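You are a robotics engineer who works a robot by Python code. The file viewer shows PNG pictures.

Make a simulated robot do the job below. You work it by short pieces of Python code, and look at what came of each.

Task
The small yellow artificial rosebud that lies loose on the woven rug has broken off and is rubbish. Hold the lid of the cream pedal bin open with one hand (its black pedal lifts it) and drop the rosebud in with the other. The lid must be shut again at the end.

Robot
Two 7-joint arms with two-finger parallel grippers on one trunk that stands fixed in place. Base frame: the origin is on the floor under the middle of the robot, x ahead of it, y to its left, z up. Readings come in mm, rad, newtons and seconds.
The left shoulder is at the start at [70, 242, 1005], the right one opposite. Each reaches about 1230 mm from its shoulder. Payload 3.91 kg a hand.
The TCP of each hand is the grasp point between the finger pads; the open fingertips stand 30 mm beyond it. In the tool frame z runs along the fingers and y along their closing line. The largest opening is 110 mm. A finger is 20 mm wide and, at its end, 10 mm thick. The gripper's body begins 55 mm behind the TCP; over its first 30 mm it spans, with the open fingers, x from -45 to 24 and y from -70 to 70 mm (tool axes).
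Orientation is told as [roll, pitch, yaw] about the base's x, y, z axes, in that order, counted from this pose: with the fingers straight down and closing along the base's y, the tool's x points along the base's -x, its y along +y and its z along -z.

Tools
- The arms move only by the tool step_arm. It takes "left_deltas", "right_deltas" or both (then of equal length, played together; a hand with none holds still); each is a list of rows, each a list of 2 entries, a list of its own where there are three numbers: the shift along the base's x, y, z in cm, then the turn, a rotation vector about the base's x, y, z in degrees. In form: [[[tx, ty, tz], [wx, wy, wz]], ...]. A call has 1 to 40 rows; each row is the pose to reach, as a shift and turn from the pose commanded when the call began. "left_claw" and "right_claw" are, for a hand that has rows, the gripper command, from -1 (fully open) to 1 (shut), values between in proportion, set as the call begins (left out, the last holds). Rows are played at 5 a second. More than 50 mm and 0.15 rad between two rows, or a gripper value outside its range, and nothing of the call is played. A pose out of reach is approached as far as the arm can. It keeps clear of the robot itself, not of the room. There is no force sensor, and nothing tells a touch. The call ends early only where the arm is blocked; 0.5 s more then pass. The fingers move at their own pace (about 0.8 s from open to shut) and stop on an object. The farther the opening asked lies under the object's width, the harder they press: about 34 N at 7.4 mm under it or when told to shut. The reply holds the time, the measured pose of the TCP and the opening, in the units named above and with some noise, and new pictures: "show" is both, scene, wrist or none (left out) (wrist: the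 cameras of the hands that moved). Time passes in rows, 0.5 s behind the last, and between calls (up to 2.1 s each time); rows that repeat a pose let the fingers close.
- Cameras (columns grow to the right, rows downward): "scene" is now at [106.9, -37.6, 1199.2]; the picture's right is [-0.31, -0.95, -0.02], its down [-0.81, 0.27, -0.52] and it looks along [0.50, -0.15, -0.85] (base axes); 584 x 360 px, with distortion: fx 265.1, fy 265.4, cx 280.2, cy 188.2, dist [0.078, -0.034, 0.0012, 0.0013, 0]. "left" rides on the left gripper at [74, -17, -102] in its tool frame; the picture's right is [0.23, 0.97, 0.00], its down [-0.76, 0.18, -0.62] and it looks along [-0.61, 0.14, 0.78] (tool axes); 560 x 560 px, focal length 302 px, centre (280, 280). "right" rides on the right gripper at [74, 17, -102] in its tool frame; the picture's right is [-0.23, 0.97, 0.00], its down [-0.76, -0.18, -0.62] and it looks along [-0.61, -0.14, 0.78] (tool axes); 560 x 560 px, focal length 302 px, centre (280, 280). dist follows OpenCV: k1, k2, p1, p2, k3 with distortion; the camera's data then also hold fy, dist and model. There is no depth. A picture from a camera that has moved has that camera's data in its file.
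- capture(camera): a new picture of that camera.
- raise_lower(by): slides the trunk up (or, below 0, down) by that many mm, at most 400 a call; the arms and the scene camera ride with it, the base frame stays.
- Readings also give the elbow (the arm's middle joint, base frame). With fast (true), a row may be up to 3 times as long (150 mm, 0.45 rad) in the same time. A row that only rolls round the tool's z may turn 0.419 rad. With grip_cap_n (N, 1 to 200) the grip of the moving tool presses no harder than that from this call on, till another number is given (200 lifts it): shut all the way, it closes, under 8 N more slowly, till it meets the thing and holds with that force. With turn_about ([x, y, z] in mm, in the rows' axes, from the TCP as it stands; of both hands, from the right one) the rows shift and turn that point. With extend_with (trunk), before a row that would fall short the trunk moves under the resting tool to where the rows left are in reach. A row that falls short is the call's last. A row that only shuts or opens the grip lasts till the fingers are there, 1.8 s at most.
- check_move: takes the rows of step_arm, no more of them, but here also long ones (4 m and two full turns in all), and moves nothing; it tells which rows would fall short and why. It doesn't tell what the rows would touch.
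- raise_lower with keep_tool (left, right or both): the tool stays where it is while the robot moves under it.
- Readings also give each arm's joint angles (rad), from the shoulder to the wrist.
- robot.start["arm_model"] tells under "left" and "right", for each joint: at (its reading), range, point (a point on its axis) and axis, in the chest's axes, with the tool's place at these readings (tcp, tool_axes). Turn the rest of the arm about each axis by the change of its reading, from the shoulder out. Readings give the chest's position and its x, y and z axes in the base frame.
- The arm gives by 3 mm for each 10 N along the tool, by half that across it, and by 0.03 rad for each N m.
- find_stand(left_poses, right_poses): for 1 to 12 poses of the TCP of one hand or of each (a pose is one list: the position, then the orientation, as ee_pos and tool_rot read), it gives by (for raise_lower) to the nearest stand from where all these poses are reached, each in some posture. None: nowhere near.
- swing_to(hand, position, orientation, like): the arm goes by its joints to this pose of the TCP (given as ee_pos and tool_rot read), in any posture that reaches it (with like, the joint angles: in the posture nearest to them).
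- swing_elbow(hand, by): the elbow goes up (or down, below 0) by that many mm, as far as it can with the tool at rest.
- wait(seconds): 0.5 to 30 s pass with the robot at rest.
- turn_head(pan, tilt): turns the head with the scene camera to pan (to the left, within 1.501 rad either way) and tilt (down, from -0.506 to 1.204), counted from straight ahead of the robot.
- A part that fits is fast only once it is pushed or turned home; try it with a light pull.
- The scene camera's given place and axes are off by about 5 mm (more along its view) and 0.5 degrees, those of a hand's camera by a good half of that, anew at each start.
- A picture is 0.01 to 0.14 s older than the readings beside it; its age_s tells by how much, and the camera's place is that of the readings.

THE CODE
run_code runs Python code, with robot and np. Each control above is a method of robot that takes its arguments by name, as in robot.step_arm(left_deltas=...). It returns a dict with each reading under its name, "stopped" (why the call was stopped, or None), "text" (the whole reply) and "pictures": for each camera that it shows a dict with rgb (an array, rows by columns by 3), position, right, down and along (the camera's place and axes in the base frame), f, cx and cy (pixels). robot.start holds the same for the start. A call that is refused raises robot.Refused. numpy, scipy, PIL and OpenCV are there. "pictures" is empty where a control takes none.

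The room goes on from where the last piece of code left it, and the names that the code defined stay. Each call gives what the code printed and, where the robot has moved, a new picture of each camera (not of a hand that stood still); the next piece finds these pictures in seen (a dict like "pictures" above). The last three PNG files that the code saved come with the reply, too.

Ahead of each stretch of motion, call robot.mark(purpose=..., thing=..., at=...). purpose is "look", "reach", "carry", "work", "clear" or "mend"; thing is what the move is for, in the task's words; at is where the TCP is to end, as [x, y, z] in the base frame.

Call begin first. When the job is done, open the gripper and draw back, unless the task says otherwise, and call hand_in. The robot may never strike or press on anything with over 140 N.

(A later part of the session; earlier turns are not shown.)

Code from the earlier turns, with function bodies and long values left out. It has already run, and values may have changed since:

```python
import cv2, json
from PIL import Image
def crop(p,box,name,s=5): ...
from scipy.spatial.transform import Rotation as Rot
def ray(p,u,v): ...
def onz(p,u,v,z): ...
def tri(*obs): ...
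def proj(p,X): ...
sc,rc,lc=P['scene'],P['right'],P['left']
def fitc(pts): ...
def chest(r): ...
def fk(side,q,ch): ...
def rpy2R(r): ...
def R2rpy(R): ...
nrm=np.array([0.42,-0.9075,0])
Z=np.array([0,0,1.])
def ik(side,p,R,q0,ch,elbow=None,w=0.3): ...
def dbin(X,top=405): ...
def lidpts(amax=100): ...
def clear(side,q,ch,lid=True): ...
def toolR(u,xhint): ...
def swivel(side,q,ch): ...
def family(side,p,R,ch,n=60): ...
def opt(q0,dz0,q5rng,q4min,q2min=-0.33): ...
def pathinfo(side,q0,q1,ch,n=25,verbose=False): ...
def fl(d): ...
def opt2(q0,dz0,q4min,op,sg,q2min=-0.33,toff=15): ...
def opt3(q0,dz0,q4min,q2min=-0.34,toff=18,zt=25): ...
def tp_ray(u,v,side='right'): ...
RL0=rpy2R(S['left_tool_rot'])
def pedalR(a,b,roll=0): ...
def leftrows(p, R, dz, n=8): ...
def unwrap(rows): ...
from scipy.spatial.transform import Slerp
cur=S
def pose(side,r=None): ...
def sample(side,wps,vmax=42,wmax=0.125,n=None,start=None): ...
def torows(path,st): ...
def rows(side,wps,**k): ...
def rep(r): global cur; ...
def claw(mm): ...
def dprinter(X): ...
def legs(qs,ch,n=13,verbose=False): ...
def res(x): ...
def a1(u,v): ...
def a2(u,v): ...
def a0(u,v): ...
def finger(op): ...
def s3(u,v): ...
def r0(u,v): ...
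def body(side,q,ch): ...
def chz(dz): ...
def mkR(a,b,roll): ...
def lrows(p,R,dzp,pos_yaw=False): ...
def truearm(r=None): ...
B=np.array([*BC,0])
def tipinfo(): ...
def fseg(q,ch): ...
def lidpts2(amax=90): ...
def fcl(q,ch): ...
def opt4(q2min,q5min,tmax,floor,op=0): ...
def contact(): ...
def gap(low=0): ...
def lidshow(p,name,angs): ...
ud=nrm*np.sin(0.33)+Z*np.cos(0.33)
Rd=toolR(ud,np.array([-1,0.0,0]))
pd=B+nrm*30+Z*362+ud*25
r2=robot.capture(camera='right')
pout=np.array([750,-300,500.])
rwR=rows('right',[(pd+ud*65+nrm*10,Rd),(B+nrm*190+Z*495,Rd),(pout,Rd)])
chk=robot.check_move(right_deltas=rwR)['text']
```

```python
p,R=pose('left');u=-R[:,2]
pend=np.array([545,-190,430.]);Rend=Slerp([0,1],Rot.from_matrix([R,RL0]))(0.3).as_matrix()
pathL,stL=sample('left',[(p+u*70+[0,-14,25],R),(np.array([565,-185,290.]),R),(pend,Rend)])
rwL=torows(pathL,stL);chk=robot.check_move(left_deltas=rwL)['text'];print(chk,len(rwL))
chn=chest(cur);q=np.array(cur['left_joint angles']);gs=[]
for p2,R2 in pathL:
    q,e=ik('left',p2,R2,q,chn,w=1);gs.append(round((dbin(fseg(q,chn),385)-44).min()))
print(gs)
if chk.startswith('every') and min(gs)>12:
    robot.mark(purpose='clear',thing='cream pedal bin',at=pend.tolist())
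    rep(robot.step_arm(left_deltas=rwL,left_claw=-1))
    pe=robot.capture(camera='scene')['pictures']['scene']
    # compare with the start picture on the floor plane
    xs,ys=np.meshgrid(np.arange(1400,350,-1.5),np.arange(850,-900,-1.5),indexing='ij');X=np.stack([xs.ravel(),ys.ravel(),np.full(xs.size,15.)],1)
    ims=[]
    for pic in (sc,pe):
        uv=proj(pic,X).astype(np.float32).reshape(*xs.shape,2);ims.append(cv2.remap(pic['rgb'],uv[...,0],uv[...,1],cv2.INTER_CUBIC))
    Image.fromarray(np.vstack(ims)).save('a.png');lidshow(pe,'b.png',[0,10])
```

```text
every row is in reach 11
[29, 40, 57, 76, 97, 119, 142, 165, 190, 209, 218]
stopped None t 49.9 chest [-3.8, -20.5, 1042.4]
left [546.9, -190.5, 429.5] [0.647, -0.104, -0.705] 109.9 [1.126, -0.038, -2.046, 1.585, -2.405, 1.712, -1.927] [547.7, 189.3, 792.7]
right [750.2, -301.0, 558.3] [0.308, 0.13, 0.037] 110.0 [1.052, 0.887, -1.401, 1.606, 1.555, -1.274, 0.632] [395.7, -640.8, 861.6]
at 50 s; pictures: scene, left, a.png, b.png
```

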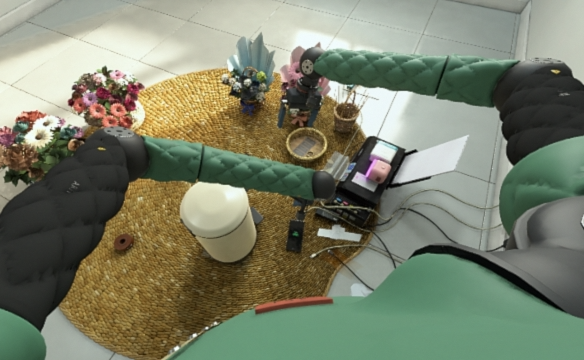

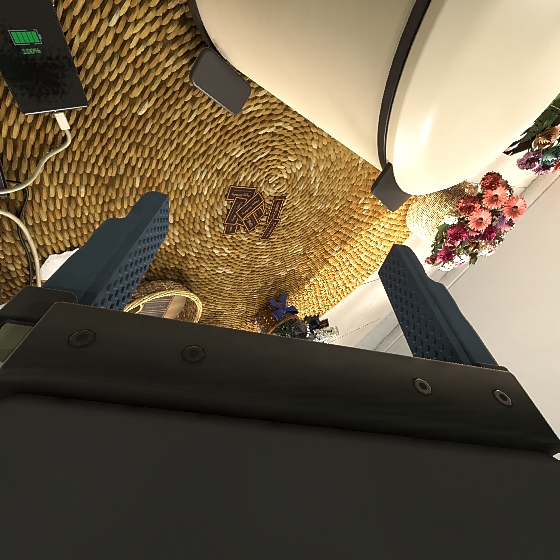

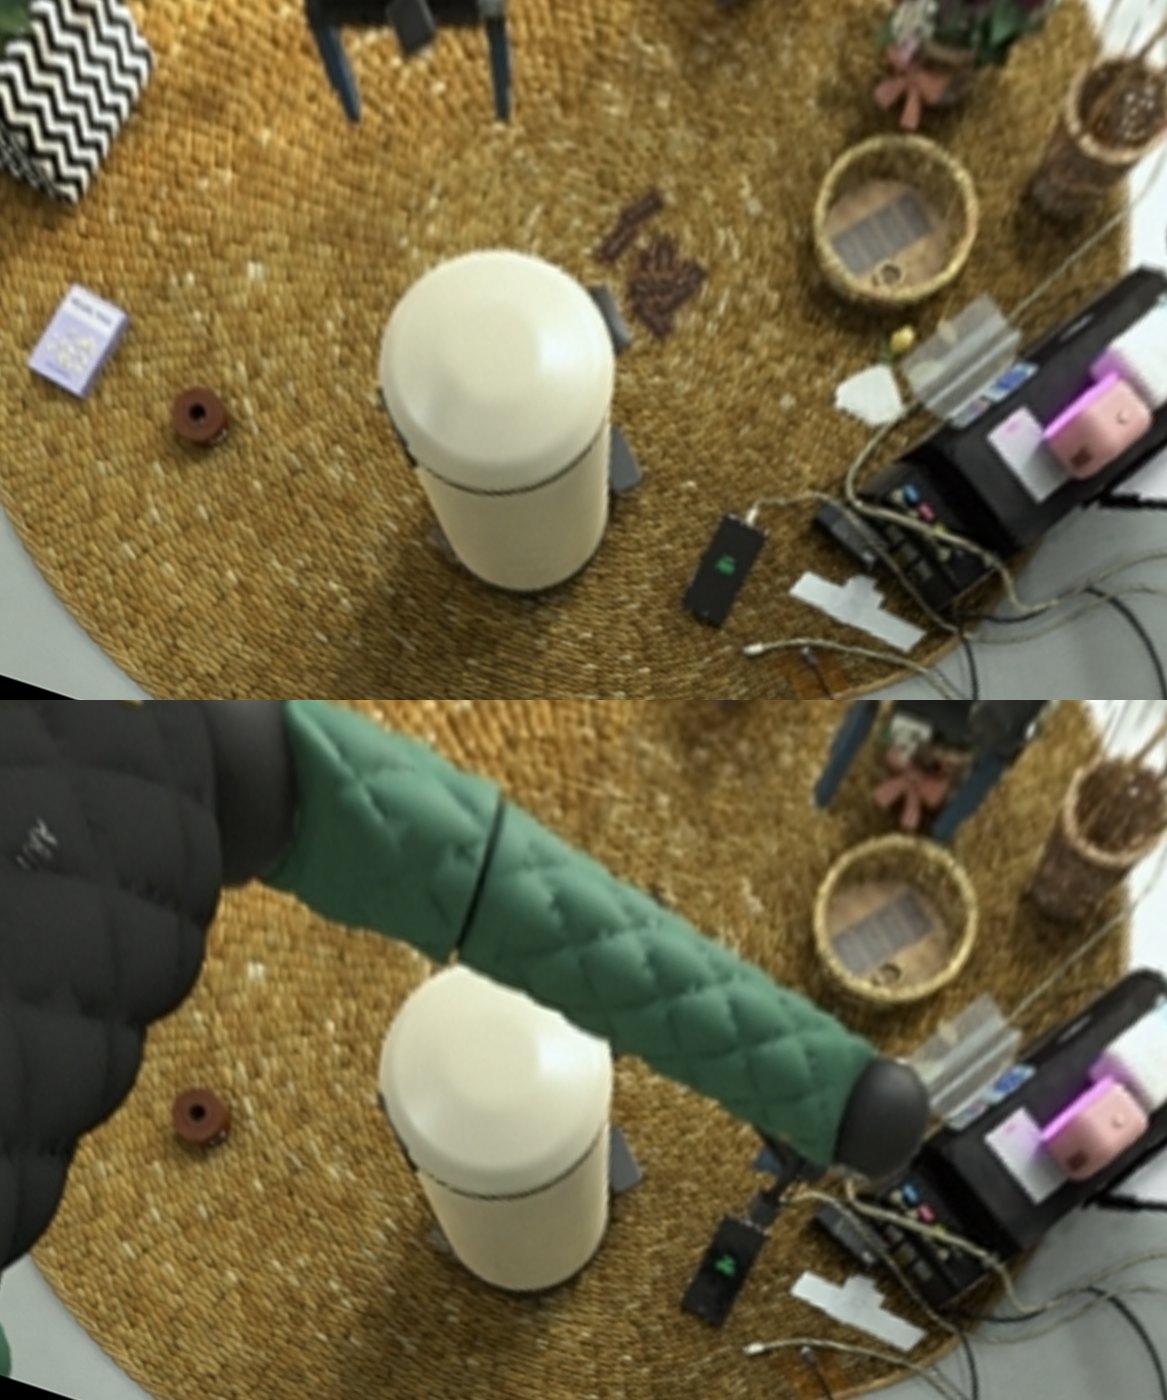

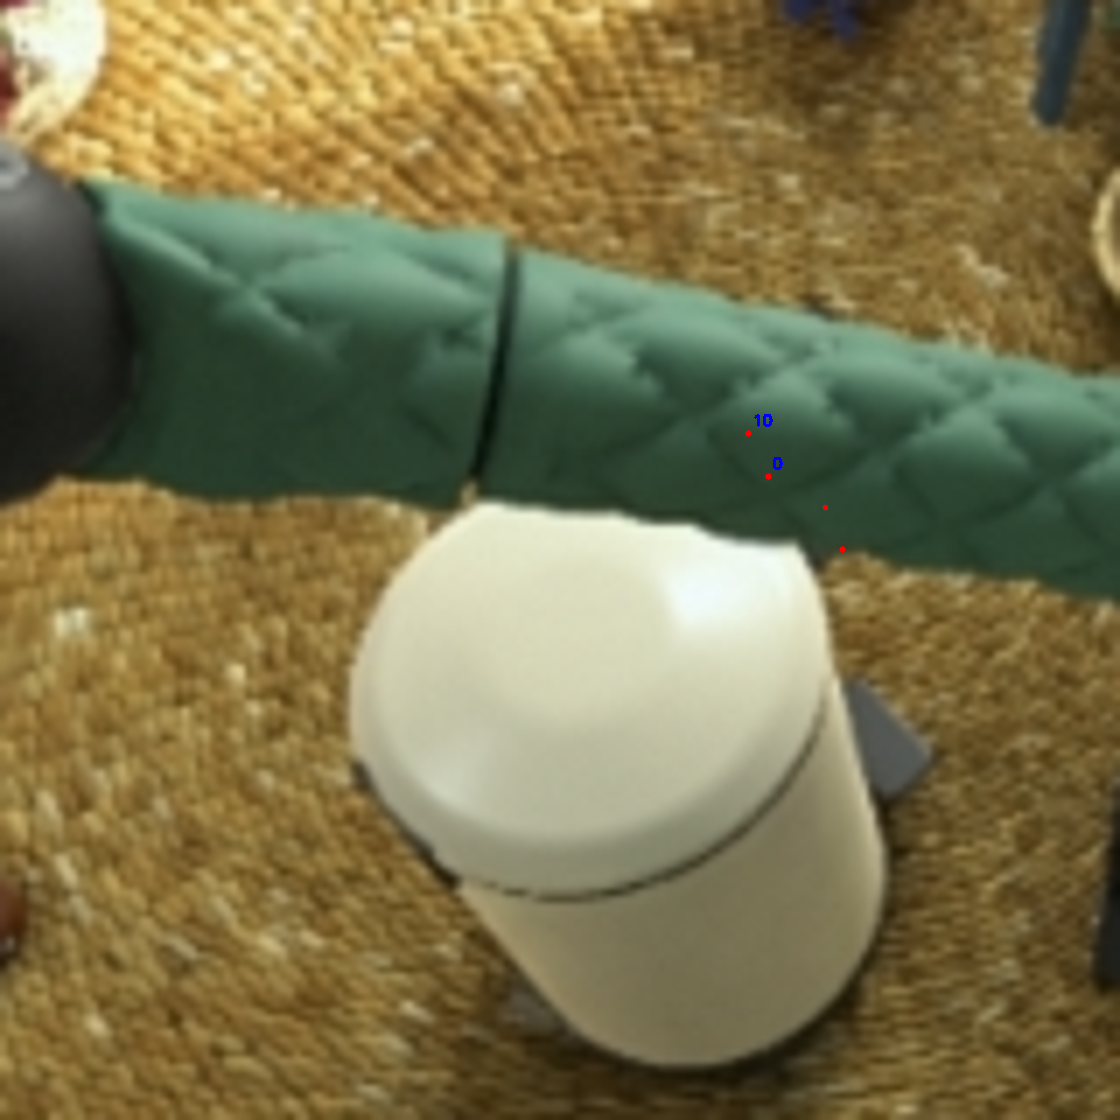

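Request:
hand_in()

```text
Handed in.
```

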